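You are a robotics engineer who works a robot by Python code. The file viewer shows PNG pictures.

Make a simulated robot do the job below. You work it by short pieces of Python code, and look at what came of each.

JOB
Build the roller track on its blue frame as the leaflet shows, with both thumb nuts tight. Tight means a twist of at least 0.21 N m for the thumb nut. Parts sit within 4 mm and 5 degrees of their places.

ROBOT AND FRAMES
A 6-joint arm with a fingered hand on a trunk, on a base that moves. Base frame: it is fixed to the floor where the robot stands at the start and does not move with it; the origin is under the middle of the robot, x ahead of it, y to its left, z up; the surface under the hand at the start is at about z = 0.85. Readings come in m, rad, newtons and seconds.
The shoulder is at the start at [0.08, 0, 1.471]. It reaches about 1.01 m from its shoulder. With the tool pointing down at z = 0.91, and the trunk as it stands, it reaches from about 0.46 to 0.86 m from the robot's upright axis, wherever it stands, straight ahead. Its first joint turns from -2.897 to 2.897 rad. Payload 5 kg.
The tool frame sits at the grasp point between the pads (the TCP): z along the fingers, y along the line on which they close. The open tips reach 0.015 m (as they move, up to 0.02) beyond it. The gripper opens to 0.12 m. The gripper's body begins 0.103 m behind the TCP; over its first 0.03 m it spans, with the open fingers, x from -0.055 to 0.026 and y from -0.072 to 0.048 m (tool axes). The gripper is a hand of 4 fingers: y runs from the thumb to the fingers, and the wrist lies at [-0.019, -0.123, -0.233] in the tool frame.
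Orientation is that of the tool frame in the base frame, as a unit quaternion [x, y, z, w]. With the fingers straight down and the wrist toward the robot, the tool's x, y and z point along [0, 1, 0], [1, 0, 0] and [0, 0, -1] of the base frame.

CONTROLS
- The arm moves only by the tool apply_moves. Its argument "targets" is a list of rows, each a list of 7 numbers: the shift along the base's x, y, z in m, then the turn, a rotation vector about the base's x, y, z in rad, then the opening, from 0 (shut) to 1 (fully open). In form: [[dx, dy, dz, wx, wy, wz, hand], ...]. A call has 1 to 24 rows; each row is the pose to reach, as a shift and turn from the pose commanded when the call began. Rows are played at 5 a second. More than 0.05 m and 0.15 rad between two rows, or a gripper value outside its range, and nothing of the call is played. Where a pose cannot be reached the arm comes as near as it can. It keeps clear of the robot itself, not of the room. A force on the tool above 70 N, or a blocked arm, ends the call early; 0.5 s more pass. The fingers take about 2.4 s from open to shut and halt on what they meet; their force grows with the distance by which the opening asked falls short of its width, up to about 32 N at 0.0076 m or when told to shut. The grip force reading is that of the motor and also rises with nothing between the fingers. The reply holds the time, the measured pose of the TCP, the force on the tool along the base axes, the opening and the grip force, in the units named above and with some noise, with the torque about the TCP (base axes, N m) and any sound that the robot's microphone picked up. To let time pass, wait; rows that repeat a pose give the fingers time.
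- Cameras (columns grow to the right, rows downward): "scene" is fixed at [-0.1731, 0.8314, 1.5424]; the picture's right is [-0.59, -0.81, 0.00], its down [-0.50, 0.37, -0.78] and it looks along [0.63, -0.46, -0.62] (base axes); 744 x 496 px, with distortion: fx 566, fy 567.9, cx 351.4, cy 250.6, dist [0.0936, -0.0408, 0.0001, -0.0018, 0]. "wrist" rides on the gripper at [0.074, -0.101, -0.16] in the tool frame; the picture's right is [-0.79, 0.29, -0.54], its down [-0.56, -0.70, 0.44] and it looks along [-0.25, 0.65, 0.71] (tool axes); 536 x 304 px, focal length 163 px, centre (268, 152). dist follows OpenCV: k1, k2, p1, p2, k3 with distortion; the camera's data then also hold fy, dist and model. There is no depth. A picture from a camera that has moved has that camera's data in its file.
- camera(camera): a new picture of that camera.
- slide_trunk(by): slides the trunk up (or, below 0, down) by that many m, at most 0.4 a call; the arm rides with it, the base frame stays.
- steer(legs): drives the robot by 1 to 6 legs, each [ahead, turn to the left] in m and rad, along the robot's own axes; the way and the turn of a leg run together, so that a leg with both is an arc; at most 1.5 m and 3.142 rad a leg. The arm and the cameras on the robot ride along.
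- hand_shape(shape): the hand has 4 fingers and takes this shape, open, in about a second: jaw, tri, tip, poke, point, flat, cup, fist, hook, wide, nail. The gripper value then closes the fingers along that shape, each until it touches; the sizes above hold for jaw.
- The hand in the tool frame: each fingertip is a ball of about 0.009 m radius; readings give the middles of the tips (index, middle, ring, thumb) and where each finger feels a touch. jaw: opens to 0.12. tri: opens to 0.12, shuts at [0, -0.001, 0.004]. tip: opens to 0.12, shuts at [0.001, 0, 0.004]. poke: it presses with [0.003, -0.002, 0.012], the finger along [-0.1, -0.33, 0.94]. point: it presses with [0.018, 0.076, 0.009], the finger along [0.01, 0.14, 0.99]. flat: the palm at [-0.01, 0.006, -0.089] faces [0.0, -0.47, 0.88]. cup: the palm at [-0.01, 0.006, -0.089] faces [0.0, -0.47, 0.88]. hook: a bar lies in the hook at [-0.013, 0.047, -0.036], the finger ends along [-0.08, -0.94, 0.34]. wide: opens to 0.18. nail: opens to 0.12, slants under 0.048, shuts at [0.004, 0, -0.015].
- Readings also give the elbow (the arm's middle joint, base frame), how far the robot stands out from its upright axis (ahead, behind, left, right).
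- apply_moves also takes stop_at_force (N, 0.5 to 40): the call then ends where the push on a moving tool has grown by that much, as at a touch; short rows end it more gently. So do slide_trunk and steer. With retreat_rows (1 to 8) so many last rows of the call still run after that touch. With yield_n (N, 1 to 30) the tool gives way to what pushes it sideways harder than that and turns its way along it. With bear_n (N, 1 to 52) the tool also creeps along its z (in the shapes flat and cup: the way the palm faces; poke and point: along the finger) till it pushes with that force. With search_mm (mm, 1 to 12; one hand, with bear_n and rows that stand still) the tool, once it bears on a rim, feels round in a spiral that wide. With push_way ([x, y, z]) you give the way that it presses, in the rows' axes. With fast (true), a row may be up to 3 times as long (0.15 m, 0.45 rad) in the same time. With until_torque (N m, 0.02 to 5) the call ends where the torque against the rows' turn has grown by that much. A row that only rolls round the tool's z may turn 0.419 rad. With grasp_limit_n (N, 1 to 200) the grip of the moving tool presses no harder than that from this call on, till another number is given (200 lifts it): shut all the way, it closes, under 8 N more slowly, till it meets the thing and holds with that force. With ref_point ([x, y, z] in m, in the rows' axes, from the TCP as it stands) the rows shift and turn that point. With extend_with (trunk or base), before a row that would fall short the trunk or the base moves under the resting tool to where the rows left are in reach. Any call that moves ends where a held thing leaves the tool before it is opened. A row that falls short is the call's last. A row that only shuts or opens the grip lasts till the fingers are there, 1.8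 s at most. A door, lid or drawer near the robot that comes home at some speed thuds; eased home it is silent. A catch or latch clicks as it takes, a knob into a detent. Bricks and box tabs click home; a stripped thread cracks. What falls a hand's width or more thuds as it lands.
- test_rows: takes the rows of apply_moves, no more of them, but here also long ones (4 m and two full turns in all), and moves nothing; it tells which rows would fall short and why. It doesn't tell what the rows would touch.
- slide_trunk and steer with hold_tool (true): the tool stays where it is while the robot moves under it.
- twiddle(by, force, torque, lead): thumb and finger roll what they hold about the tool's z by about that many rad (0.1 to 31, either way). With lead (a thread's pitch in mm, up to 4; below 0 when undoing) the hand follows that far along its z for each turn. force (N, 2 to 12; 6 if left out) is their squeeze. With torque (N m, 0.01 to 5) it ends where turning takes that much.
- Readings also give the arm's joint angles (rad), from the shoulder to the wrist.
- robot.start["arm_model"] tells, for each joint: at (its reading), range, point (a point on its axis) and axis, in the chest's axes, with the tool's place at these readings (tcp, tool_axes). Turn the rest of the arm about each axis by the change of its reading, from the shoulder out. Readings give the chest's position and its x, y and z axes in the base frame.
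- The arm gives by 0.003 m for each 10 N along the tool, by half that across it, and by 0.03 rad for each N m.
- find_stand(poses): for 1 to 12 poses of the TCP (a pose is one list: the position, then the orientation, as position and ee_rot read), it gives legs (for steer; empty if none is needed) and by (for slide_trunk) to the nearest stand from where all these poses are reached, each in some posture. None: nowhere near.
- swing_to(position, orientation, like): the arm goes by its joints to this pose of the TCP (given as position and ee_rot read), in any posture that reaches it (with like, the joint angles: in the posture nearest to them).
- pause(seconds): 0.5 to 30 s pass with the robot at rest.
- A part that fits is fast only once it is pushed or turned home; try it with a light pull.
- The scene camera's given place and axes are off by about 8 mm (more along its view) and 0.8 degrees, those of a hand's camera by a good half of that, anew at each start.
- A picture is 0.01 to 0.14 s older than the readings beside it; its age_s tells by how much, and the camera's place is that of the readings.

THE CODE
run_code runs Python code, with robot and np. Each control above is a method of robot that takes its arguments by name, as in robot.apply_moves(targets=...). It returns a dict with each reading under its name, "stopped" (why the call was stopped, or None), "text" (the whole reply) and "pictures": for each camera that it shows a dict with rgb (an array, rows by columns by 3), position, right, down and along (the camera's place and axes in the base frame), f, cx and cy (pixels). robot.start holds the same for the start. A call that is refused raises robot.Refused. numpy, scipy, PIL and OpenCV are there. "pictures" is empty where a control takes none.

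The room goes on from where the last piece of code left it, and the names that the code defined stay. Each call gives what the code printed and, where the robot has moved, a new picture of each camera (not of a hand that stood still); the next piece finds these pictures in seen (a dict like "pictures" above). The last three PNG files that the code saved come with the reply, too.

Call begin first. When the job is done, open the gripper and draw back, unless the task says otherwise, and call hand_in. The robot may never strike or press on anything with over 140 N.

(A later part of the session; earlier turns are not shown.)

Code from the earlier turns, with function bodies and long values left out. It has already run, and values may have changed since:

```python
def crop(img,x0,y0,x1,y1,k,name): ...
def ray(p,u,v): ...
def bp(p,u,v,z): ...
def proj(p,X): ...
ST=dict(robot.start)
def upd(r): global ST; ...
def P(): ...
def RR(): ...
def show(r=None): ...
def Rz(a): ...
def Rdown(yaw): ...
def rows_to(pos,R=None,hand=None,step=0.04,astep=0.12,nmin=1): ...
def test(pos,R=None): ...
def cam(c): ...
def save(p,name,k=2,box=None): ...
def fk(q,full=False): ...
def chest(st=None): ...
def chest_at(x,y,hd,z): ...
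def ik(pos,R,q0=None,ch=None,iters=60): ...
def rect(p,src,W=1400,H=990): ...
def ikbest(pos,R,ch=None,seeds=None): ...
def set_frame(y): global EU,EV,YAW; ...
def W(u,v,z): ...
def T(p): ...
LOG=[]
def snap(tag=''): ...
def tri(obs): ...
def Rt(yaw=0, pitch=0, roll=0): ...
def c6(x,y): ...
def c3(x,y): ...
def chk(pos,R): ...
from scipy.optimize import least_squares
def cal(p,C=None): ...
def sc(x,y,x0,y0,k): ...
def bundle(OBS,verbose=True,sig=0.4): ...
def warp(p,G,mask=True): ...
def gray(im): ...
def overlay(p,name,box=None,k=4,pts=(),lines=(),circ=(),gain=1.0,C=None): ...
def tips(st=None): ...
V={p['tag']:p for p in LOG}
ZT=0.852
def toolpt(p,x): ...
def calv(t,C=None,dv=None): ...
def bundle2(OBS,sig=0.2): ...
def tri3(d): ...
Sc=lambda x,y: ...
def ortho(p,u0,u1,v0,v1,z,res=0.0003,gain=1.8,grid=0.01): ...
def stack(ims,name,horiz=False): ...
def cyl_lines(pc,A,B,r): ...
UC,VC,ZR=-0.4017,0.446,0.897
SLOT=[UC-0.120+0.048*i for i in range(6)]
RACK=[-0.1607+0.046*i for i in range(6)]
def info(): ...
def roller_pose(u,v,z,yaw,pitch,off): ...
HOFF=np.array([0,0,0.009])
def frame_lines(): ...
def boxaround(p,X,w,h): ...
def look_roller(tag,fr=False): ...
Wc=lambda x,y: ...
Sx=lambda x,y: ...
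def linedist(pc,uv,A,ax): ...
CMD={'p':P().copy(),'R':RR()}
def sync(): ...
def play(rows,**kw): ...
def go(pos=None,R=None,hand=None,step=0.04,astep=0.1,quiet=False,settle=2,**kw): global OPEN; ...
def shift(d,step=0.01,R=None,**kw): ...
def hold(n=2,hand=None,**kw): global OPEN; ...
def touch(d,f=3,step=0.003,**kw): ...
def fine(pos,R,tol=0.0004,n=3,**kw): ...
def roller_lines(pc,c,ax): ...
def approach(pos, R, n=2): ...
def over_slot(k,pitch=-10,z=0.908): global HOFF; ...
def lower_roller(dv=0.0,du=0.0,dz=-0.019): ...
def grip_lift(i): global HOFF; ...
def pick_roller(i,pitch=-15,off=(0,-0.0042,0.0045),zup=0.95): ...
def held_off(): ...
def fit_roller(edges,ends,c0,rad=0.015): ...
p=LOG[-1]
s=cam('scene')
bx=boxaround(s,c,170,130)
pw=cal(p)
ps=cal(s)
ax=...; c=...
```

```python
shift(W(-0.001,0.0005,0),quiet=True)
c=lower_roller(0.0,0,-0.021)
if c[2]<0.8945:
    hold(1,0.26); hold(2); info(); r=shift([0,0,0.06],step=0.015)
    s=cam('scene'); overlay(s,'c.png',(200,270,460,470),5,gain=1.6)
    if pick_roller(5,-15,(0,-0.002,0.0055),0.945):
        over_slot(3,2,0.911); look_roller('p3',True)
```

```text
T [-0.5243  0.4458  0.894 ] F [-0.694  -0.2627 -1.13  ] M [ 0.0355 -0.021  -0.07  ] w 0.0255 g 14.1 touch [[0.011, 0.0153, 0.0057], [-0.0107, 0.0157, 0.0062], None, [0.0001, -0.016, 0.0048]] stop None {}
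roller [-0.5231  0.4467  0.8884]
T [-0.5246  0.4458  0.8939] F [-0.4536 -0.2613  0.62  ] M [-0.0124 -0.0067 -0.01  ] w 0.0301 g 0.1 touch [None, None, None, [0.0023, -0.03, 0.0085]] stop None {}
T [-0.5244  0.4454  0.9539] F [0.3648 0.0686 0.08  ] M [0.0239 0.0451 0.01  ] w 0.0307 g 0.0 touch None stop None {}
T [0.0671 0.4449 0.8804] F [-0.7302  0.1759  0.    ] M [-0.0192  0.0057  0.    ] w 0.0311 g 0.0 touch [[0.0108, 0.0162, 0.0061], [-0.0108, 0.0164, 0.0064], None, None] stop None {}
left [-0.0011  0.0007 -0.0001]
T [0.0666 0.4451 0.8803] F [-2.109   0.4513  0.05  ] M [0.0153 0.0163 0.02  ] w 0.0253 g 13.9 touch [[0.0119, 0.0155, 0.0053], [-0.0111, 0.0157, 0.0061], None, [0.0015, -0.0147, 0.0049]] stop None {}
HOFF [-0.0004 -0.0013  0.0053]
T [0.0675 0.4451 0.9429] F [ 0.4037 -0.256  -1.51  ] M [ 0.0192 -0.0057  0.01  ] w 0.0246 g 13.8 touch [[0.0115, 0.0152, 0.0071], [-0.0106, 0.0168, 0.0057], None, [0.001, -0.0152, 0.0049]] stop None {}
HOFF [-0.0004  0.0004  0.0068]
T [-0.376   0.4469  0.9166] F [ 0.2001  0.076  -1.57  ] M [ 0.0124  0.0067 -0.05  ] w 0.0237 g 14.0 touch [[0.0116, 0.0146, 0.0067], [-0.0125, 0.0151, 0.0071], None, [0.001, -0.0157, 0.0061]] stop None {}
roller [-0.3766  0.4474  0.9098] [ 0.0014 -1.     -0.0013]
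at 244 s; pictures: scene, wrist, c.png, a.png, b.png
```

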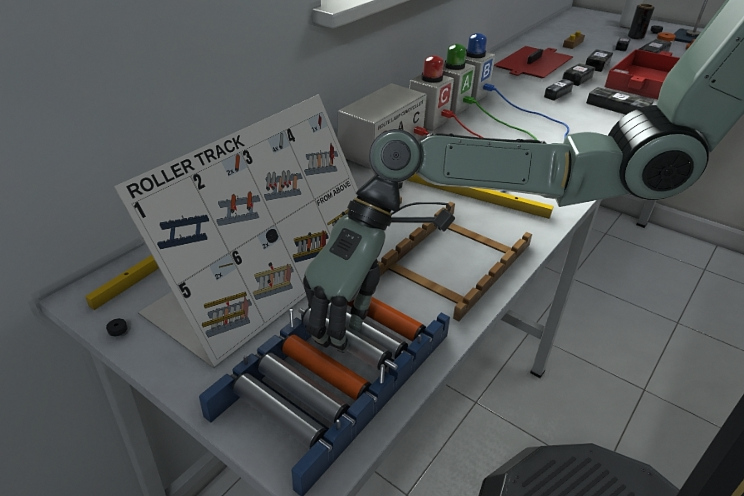

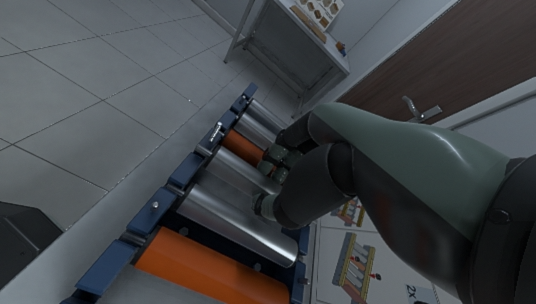

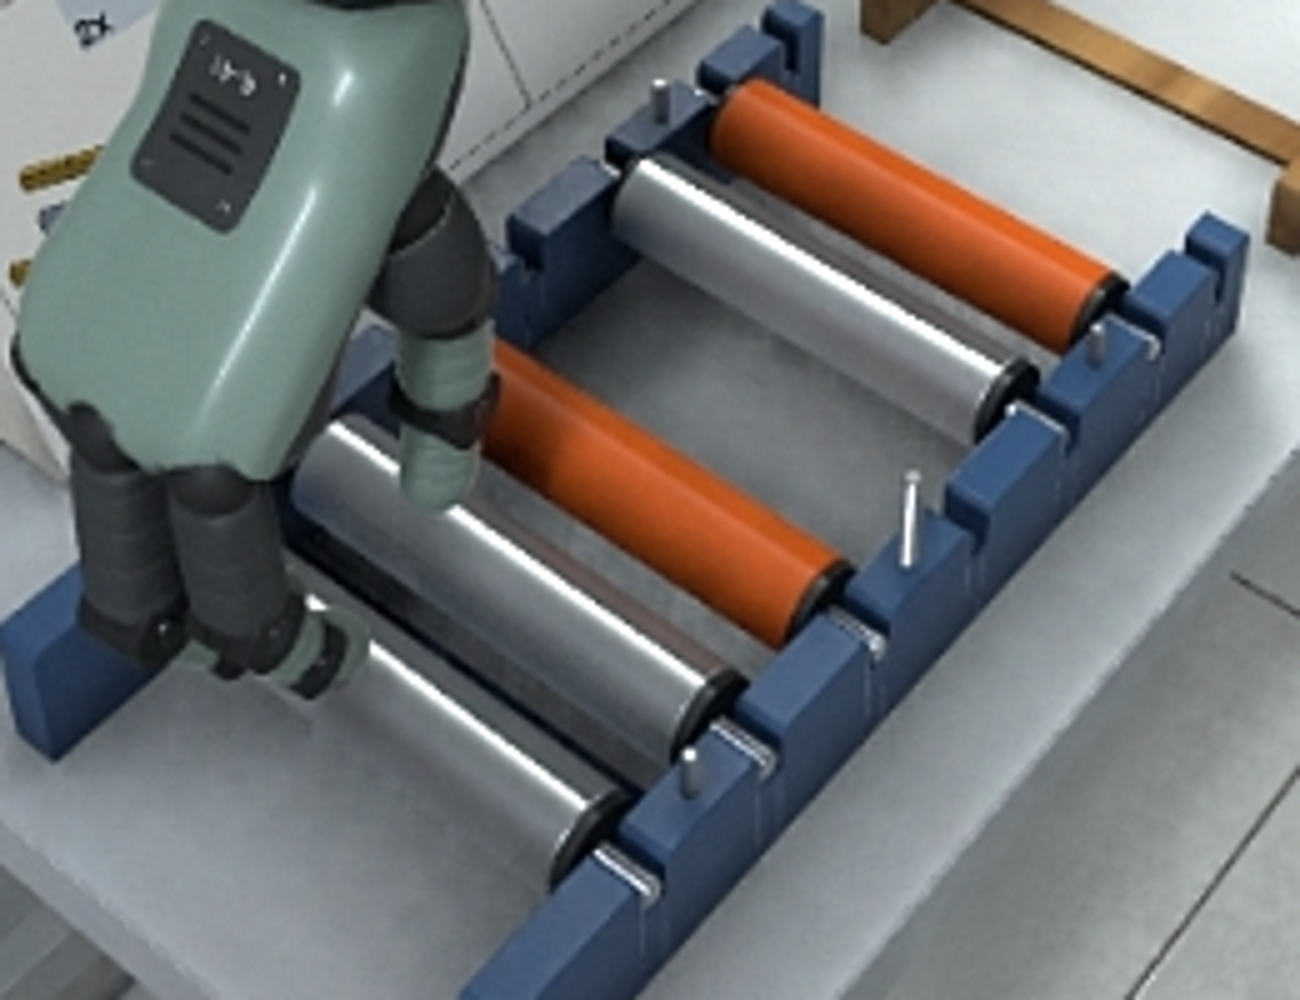

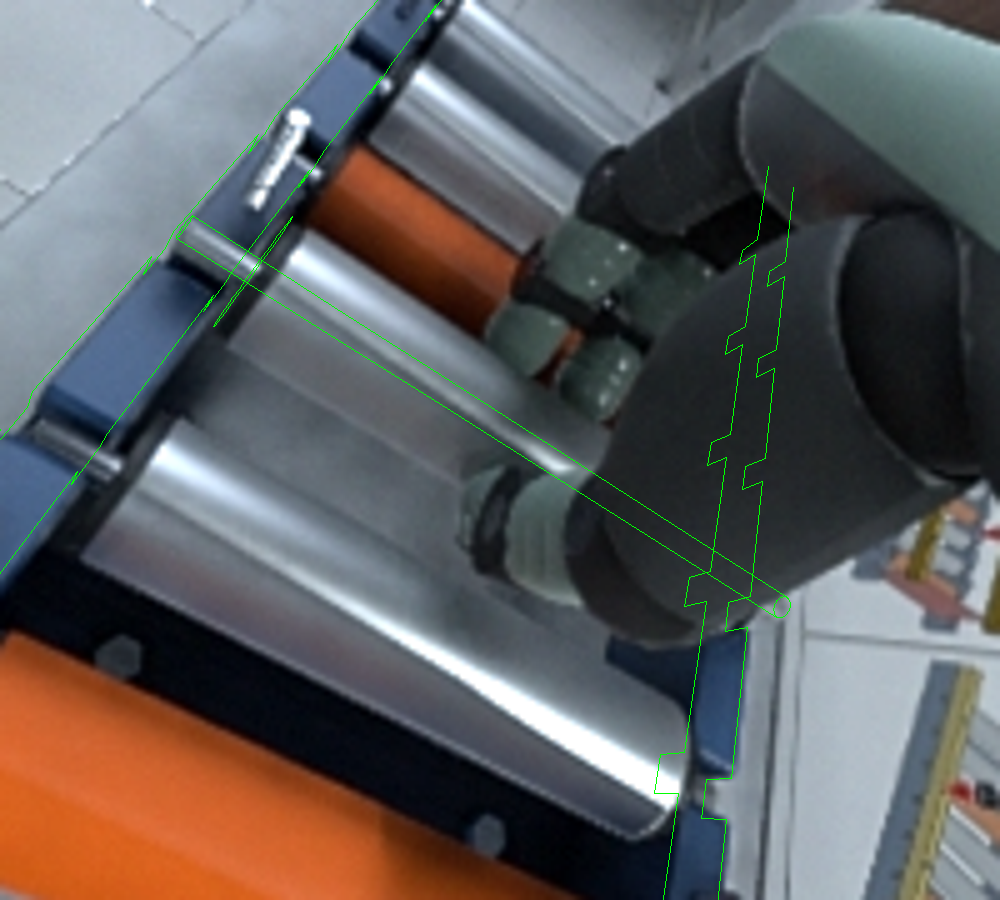

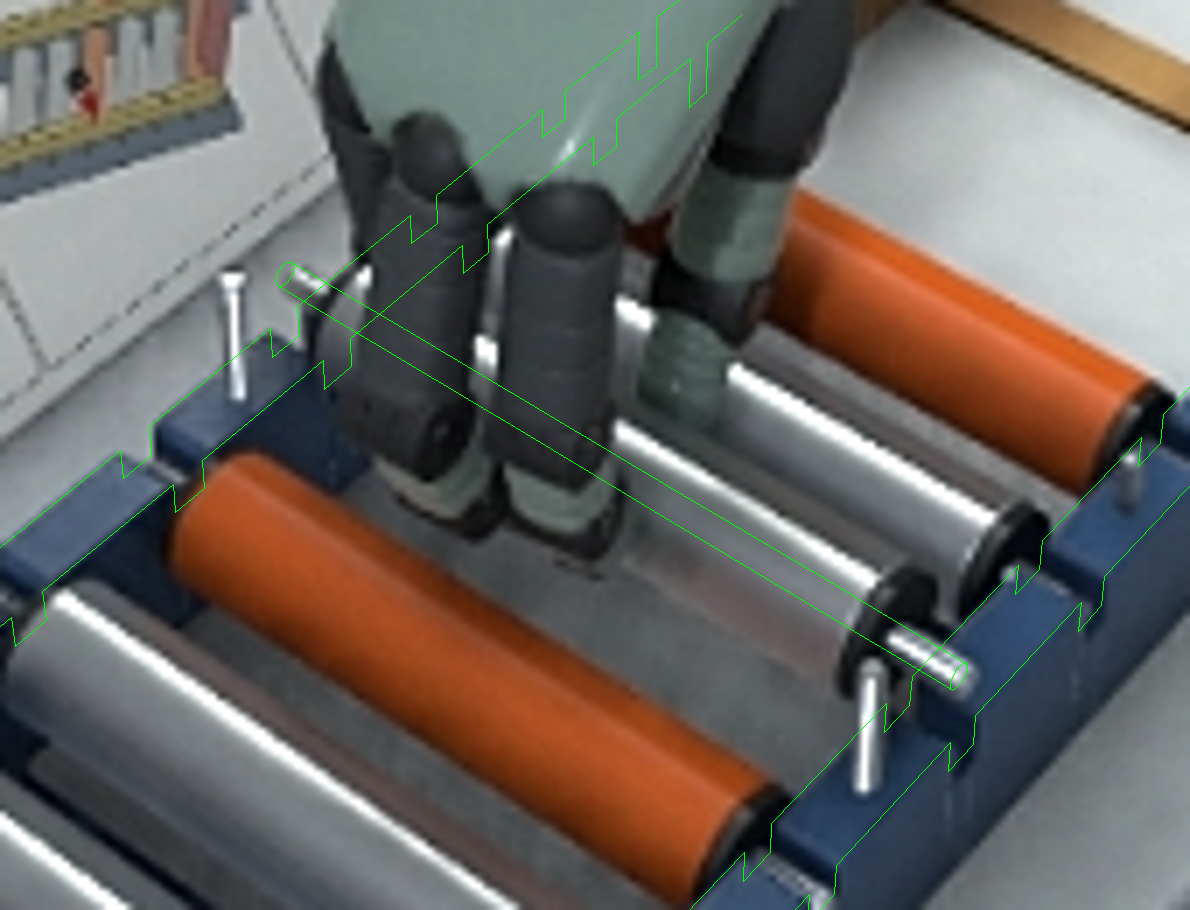

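```python
shift(W(-0.0013,-0.0008,0),quiet=True)
c=lower_roller(0.0,0,-0.021)
look_roller('p3b',True)
```

```text
!! stopped in row 10: the force on the tool changed by as much as was asked; the commanded pose now lies on the row's line, as far along as the tool got
T [-0.3781  0.4453  0.9013] F [-0.8355  0.6978 -0.66  ] M [0.0459 0.0489 0.01  ] w 0.0246 g 14.2 touch [[0.0117, 0.015, 0.0069], [-0.0117, 0.0149, 0.0069], None, [0.0, -0.0136, 0.0056]] stop None {}
roller [-0.3787  0.4457  0.8945]
roller [-0.3787  0.4457  0.8945] [ 0.0014 -1.     -0.0035]
at 248 s; pictures: scene, wrist, a.png, b.png
```

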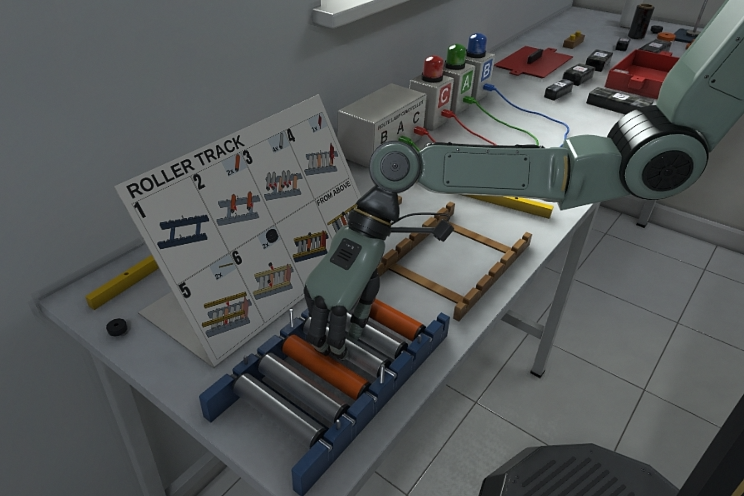

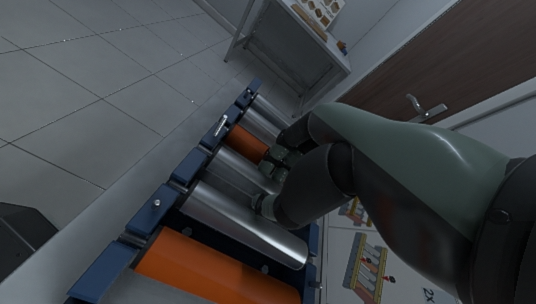

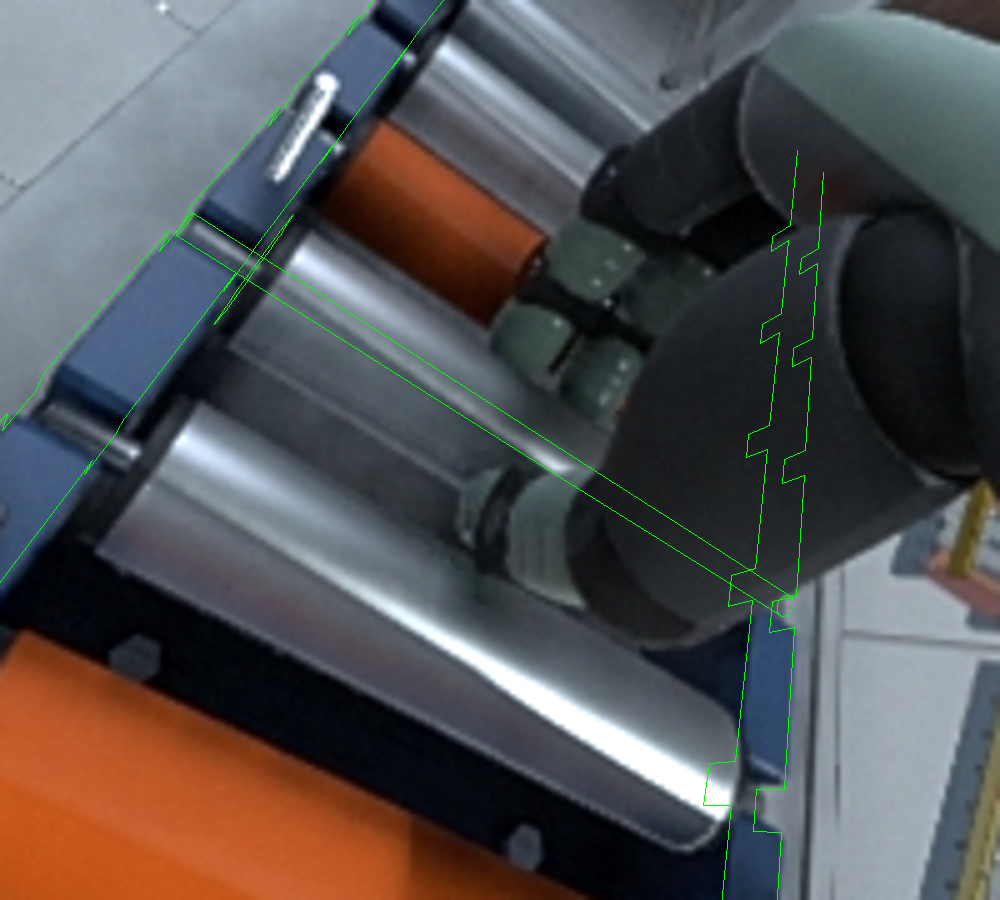

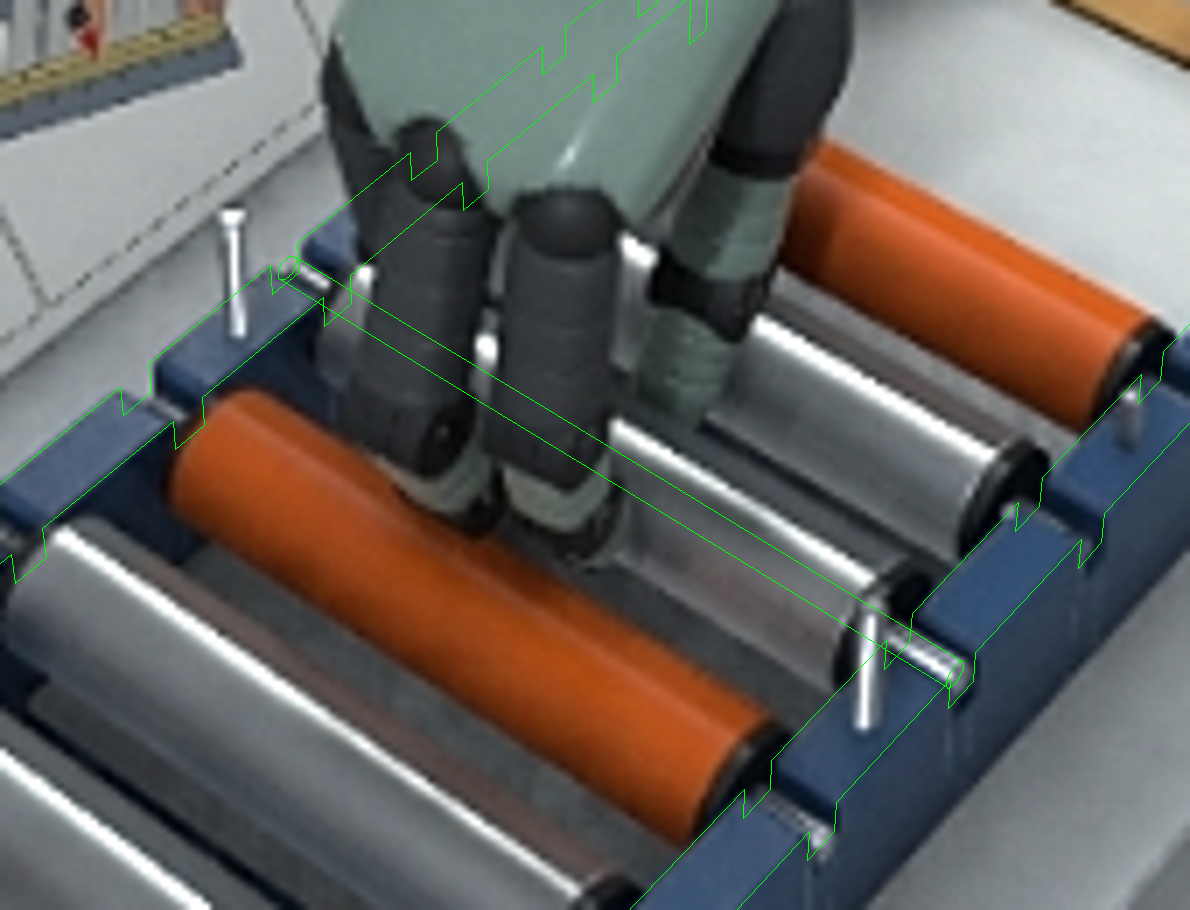

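```python
hold(1,0.24); hold(2); info(); r=shift([0,0,0.012],step=0.004); r=shift([0,0,0.07],step=0.02)
go(W(-0.25,0.44,1.0),Rt(60,0))
p=snap('rollers'); s=cam('scene'); overlay(s,'c.png',(200,270,460,470),5,gain=1.6)
stack([ortho(p,-0.59,-0.21,0.34,0.555,0.891,0.0003,2.0)],'a.png')
```

```text
T [-0.378   0.4455  0.9028] F [-0.2188  0.2113  0.79  ] M [-0.0039  0.022  -0.03  ] w 0.0296 g 0.1 touch [None, [-0.0115, 0.0429, 0.0026], None, [0.0051, -0.0343, 0.007]] stop None {}
T [-0.3771  0.4448  0.914 ] F [ 0.0233  0.3583 -0.07  ] M [-0.0287  0.0086 -0.02  ] w 0.0276 g 0.1 touch None stop None {}
T [-0.3773  0.4451  0.9837] F [ 0.1095 -0.1579  0.35  ] M [-0.0249 -0.0135 -0.01  ] w 0.0276 g 0.0 touch None stop None {}
T [-0.2506  0.4387  1.0028] F [-0.1286  0.1636 -0.2   ] M [ 0.0096 -0.0029 -0.01  ] w 0.0276 g 0.1 touch None stop None {}
at 255 s; pictures: scene, wrist, c.png, a.png
```

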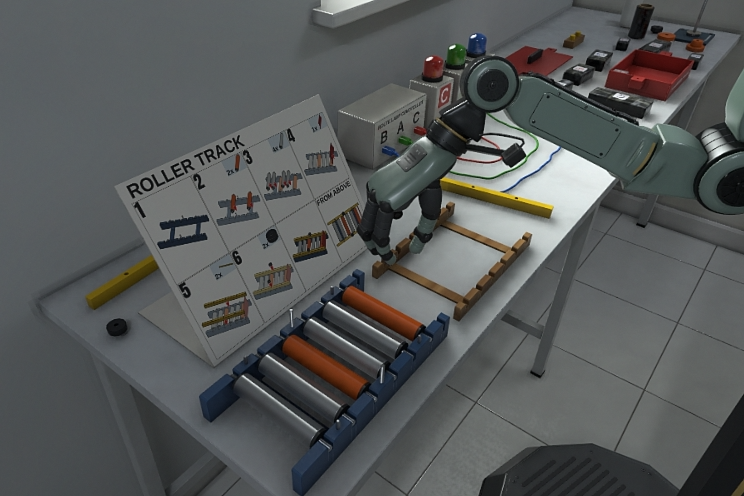

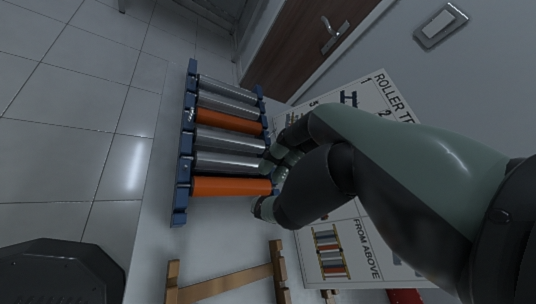

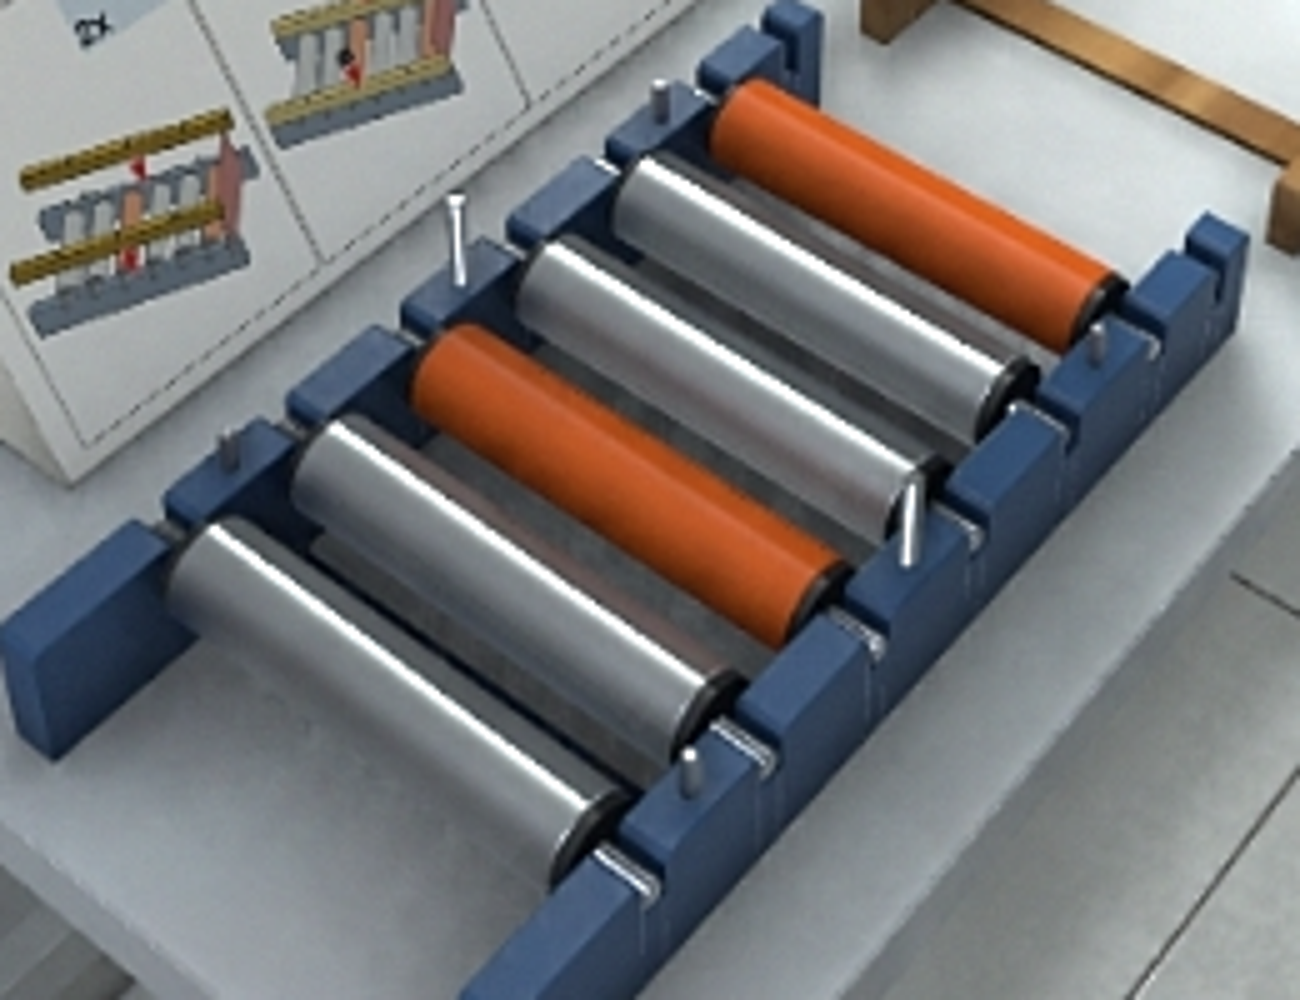

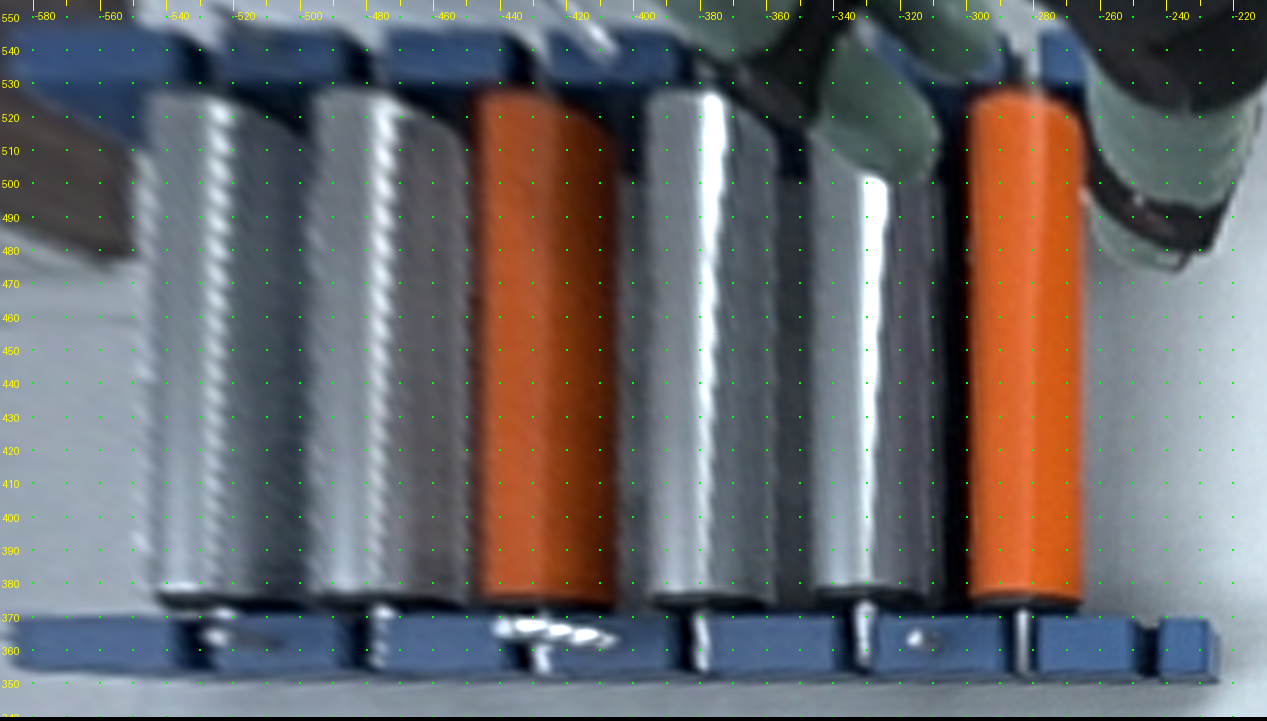

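```python
def triv(d):
    obs=[(calv(t) if t in V else cal([p for p in LOG if p['tag']==t][-1]),*xy) for t,xy in d.items()]
    X,e=tri(obs); return T(X),np.abs(e).max()
print('topL',triv(dict(behind=c3(633,418),plate1=c6(256,203),c3=c3(503,262),c2=c3(787,396))))
print('topR',triv(dict(behind=c3(738,497),plate1=c6(624,417),c3=c3(685,317))))
print('botL',triv(dict(behind=c3(600,437),plate1=c6(158,300),c3=c3(469,319),c2=c3(742,416))))
print('botR',triv(dict(behind=c3(724,530),plate1=c6(583,522),c3=c3(678,368),c2=c3(830,560))))
print('sill',triv(dict(c3=c3(908,44),f4=c3(1590,343),r1=c3(1343,354),S=(313,10))))
print('box corner top',triv(dict(c3=c3(769,314),plate1=c6(820,457),behind=c3(800,528),S=(338,111))))
print('box corner bottom',T(bp(calv('plate1'),*c6(587,815),ZT)))
for t,uv in [('plate1',c6(10,40)),('plate1',c6(220,180)),('plate1',c6(740,490)),('c3',c3(470,255)),('c3',c3(720,342)),('S',(100,270)),('S',(37,302))]: print('table back edge',T(bp(calv(t),*uv,ZT)))
for pt in (0,10,15,20,30):
    for tz in (1.555,1.50,1.45,1.40):
        b=ikbest(W(-0.02,0.88,0.91),Rt(0,pt),chest_at(0,0,0,tz)); print(pt,tz,None if b is None else (round(b[2],2),T(b[3][3]),T(b[3][5])))
```

```text
topL (array([-0.0815,  0.8749,  0.9286]), np.float64(0.8))
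topR (array([0.0621, 0.8765, 0.9339]), np.float64(0.9))
botL (array([-0.1018,  0.8733,  0.8541]), np.float64(0.5))
botR (array([0.0818, 0.8776, 0.8585]), np.float64(1.0))
sill (array([0.1284, 0.943 , 1.1813]), np.float64(1.2))
box corner top (array([0.1298, 0.8757, 0.9706]), np.float64(0.5))
box corner bottom [0.1317 0.7725 0.852 ]
table back edge [-0.2144  0.9464  0.852 ]
table back edge [-0.1215  0.9402  0.852 ]
table back edge [0.151  0.9415 0.852 ]
table back edge [-0.1129  0.9471  0.852 ]
table back edge [0.1361 0.9383 0.852 ]
table back edge [-0.4846  0.9341  0.852 ]
table back edge [-0.5972  0.939   0.852 ]
0 1.555 None
0 1.5 None
0 1.45 (np.float64(0.38), array([0.0107, 0.4316, 1.2475]), array([-0.0006,  0.7571,  1.143 ]))
0 1.4 (np.float64(0.67), array([0.0112, 0.4165, 1.1732]), array([-0.0006,  0.7571,  1.143 ]))
10 1.555 None
10 1.5 (np.float64(0.37), array([0.0109, 0.4076, 1.2603]), array([-0.0006,  0.7185,  1.1181]))
10 1.45 (np.float64(0.72), array([0.0118, 0.382 , 1.1784]), array([-0.0006,  0.7185,  1.1181]))
10 1.4 (np.float64(0.91), array([0.012 , 0.3767, 1.1226]), array([-0.0006,  0.7185,  1.1181]))
15 1.555 None
15 1.5 (np.float64(0.51), array([0.0114, 0.3835, 1.2302]), array([-0.0006,  0.701 ,  1.1032]))
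15 1.45 (np.float64(0.8), array([0.0122, 0.3637, 1.1592]), array([-0.0006,  0.701 ,  1.1032]))
15 1.4 (np.float64(0.98), array([0.0123, 0.3591, 1.1047]), array([-0.0006,  0.701 ,  1.1032]))
20 1.555 None
20 1.5 (np.float64(0.58), array([0.0118, 0.3667, 1.2122]), array([-0.0006,  0.6848,  1.0869]))
20 1.45 (np.float64(0.85), array([0.0125, 0.3478, 1.1443]), array([-0.0006,  0.6848,  1.0869]))
20 1.4 (np.float64(1.02), array([0.0127, 0.343 , 1.0901]), array([-0.0006,  0.6848,  1.0869]))
30 1.555 None
30 1.5 (np.float64(0.59), array([0.012 , 0.3464, 1.1931]), array([-0.0006,  0.657 ,  1.0503]))
30 1.45 (np.float64(0.88), array([0.013 , 0.3233, 1.1242]), array([-0.0006,  0.6571,  1.0503]))
30 1.4 (np.float64(1.07), array([0.0133, 0.3157, 1.0686]), array([-0.0006,  0.657 ,  1.0503]))
at 255 s; pictures: none, as the robot has not moved
```

```python
RP=Rt(0,3,15)
print('cam',T(W(-0.01,0.875,0.918)+RP.apply([0.074,-0.101,-0.16])),'wrist',T(W(-0.01,0.875,0.918)+RP.apply([-0.019,-0.123,-0.233])))
go(W(0.0,0.48,1.04),Rt(20,0,5),hand=0.25)
go(W(0.02,0.66,1.06),RP)
r=upd(robot.slide_trunk(by=-0.12,hold_tool=True)); hold(2); sync(); info(); print(ST['chest position'],ST['elbow'])
test(W(-0.01,0.875,0.915),RP)
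go(W(0.02,0.80,1.02),RP)
p=snap('pl2'); save(p,'a.png',6,(130,100,330,260))
```

```text
cam [-0.0401  0.765   1.0862] wrist [0.0687 0.7406 1.1314]
T [0.0003 0.4791 1.0404] F [-0.1077 -0.2914 -0.24  ] M [ 0.0163 -0.0153  0.    ] w 0.0283 g 0.0 touch None stop None {}
T [0.0218 0.6594 1.0612] F [-0.0409  0.3878 -0.48  ] M [ 0.0508 -0.0047 -0.01  ] w 0.0283 g 0.2 touch None stop None {}
T [0.0219 0.6596 1.061 ] F [-0.0524 -0.1409 -0.13  ] M [ 0.0363  0.0518 -0.02  ] w 0.0283 g 0.1 touch None stop None {}
[-0.0014, 0.0005, 1.4355] [0.259, 0.0232, 1.071]
every row is in reach
fingertips at the last pose, as now bent (base frame): [[0.855, 0.279, 0.914], [0.862, 0.258, 0.908], [0.838, 0.211, 0.969], [0.811, 0.255, 0.91]]
T [0.0204 0.7998 1.021 ] F [-0.0291  0.2174  0.04  ] M [-0.0306 -0.0326 -0.01  ] w 0.0283 g 0.1 touch None stop None {}
at 265 s; pictures: scene, wrist, a.png
```

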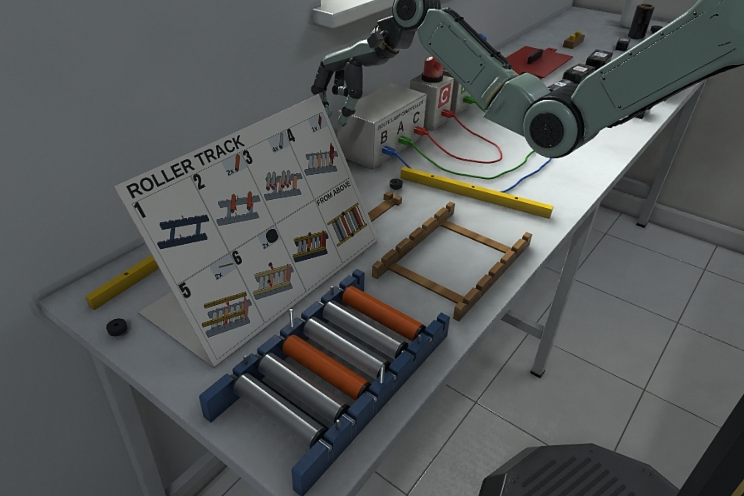

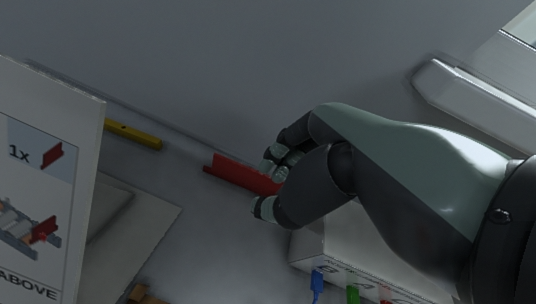

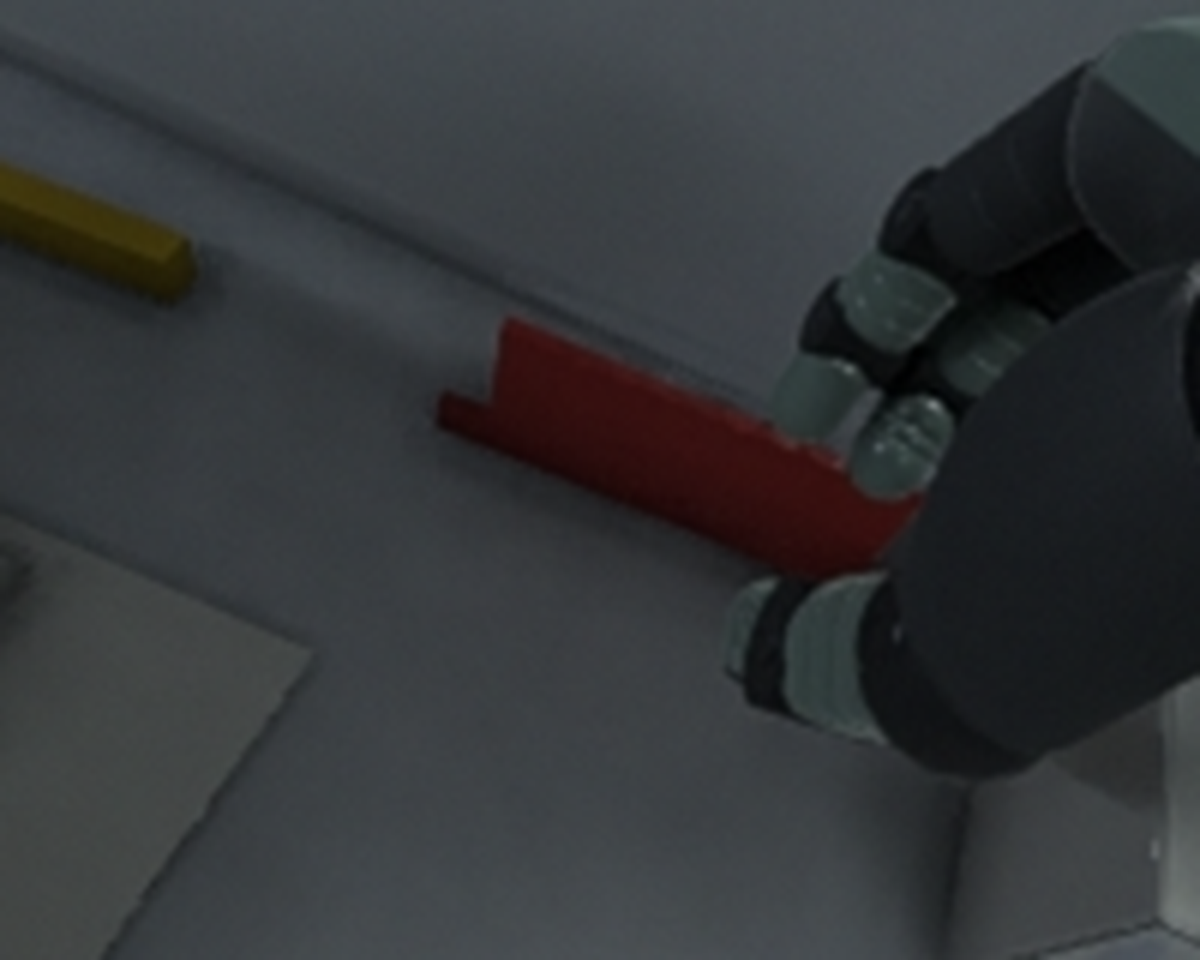

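```python
print(T(bp(cal(p),*c6(438,428),ZT)),T(bp(cal(p),*c6(800,574),ZT)))
print('topL',triv(dict(pl2=c6(508,317),plate1=c6(256,203),c3=c3(503,262),c2=c3(787,396))))
go(W(0.07,0.80,1.03),Rt(-15,0,0))
p=snap('pl3'); save(p,'a.png',6,(110,60,310,220))
go(W(0.0,0.875,0.975),RP,step=0.025)
p=snap('pl4'); overlay(p,'b.png',(130,100,330,260),6,gain=1.8)
```

```text
[-0.1004  0.8719  0.852 ] [0.0467 0.8793 0.852 ]
topL (array([-0.0828,  0.8791,  0.9247]), np.float64(0.5))
T [0.0691 0.7995 1.03  ] F [0.0679 0.0528 0.02  ] M [0.0249 0.0135 0.01  ] w 0.0283 g 0.0 touch None stop None {}
T [-0.0001  0.8729  0.974 ] F [0.2096 0.0732 0.12  ] M [-0.0373 -0.0202 -0.03  ] w 0.0283 g 0.1 touch None stop None {}
at 268 s; pictures: scene, wrist, a.png, b.png
```

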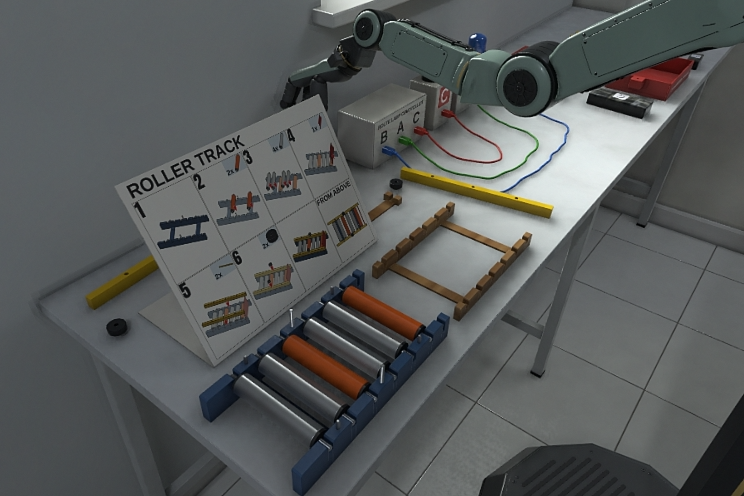

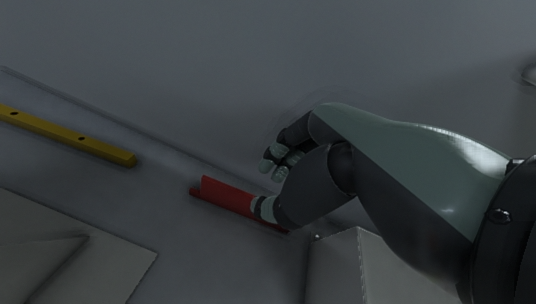

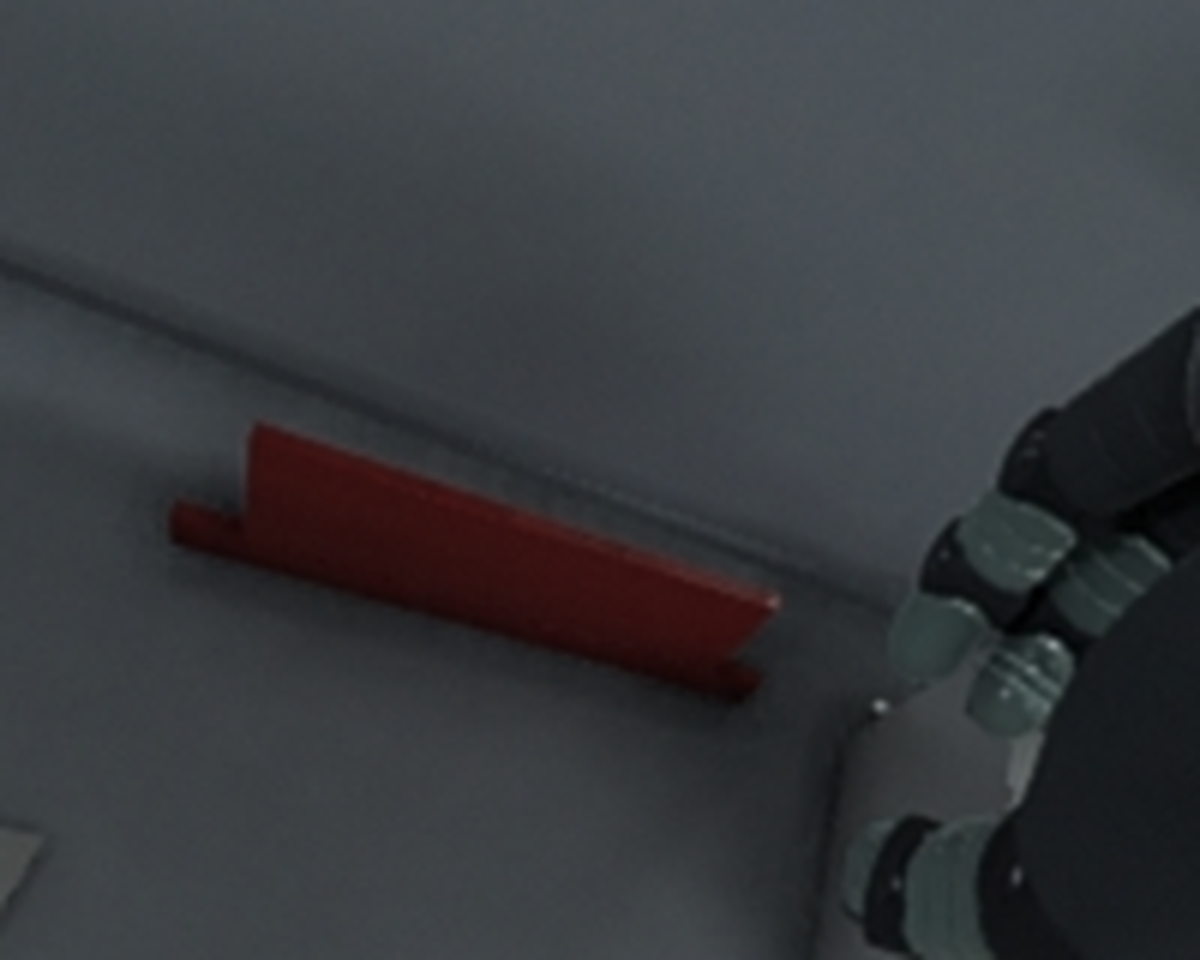

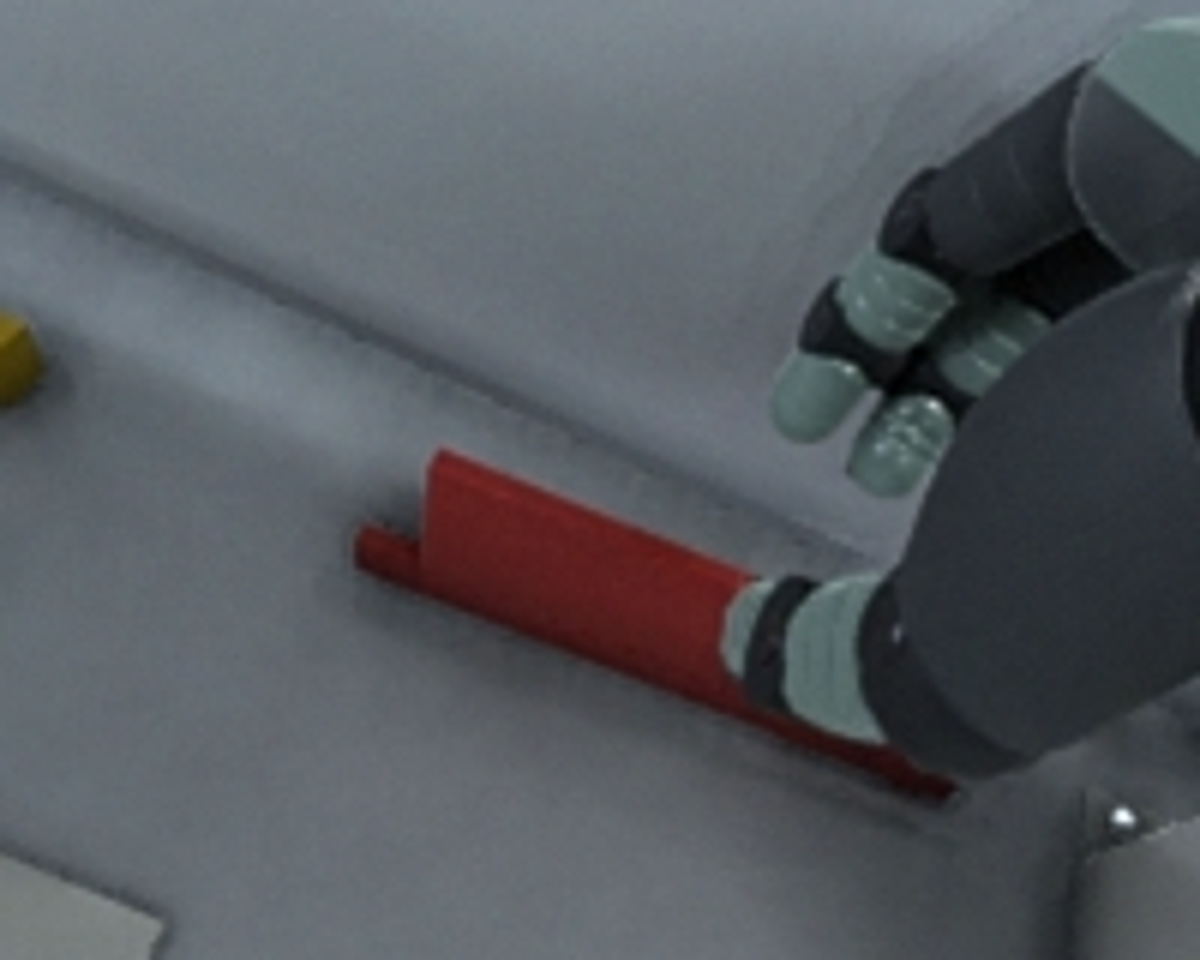

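```python
def L_(t): return cal([p for p in LOG if p['tag']==t][-1])
c6b=lambda x,y: sc(x,y,110,60,6)
# local coords: (along sign*len, thickness side, height)
ob=[('pl3',c6b(171,542),(-1,'tab',-1,0)),('pl3',c6b(740,703),(1,'tab',-1,0)),('pl3',c6b(257,422),(-1,'top',1,'H')),('pl3',c6b(780,594),(1,'top',1,'H')),('pl3',c6b(177,500),(-1,'tab',1,'h')),('pl3',c6b(762,676),(1,'tab',1,'h')),('pl3',c6b(247,436),(-1,'top',-1,'H')),
('pl4',c6(355,566),(-1,'tab',-1,0)),('pl4',c6(940,803),(1,'tab',-1,0)),('pl4',c6(442,447),(-1,'top',1,'H')),('pl4',c6(427,466),(-1,'top',-1,'H')),('pl4',c6(364,522),(-1,'tab',1,'h')),
('pl2',c6(438,428),(-1,'tab',-1,0)),('pl2',c6(510,316),(-1,'top',1,'H')),('pl2',c6(445,393),(-1,'tab',1,'h')),
('c3',c3(469,319),(-1,'tab',-1,0)),('c3',c3(678,368),(1,'tab',-1,0)),('c3',c3(503,262),(-1,'top',1,'H')),('c3',c3(685,316),(1,'top',1,'H')),
('plate1',c6(256,203),(-1,'top',1,'H')),('plate1',c6(624,415),(1,'top',1,'H')),('plate1',c6(158,300),(-1,'tab',-1,0)),('plate1',c6(583,522),(1,'tab',-1,0))]
def ppt(x,d):
    u,v,a,H,h,top,tab,th,z0=x; e1=np.array([np.cos(a),np.sin(a)]); e2=np.array([-np.sin(a),np.cos(a)])
    q=np.array([u,v])+d[0]*(top if d[1]=='top' else tab)*e1+d[2]*th/2*e2
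    return W(q[0],q[1],z0+{0:0,'H':H,'h':h}[d[3]])
s_=least_squares(lambda x:np.concatenate([proj(L_(t),ppt(x,d))[0]-uv for t,uv,d in ob]+[[(x[8]-ZT)/0.002]]),[-0.01,0.878,0.03,0.075,0.014,0.072,0.092,0.005,ZT],x_scale=0.01)
PL=s_.x; print(PL,np.degrees(PL[2]),np.sqrt((s_.fun**2).mean()))
print('bar2 right end',triv(dict(pl2=c6(168,265),pl4=c6(3,350))))
```

```text
[-0.0089  0.8777  0.0353  0.0733  0.0156  0.0738  0.0927  0.0056  0.8529] 2.0223703355529725 0.45628066624419483
bar2 right end (array([-0.2228,  0.8896,  0.8475]), np.float64(0.1))
at 268 s; pictures: none, as the robot has not moved
```

```python
RP=Rt(2,3,15)
g=W(-0.0089+0.001,0.8777,0.912)
hold(1,0.17)
go(g+[0,0,0.04],RP,step=0.01,stop_at_force=4); approach(g+[0,0,0.04],RP); info(); print(T(tips()))
r=touch(g-CMD['p'],3,0.004); hold(2); info(); print(T(tips()))
p=snap('pl5'); overlay(p,'b.png',(130,100,330,260),6,gain=1.8)
```

```text
T [-0.0088  0.8767  0.9507] F [-0.283   0.2409  0.3   ] M [ 0.0135 -0.0249 -0.01  ] w 0.0197 g 0.1 touch None stop None {}
T [-0.0076  0.8772  0.9521] F [0.0257 0.0862 0.2   ] M [ 0.0192 -0.0057  0.01  ] w 0.0197 g 0.1 touch None stop None {}
[[-0.02    0.8966  0.951 ]
 [ 0.0018  0.8972  0.9447]
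 [ 0.0418  0.8673  1.0071]
 [-0.0082  0.8571  0.9475]]
T [-0.0105  0.8797  0.9129] F [ 0.0098 -0.1073  0.05  ] M [-0.0383  0.0114  0.01  ] w 0.0197 g 0.1 touch None stop None {}
[[-0.0229  0.899   0.9118]
 [-0.0011  0.8996  0.9055]
 [ 0.0389  0.8697  0.9679]
 [-0.0111  0.8595  0.9083]]
at 277 s; pictures: scene, wrist, b.png
```

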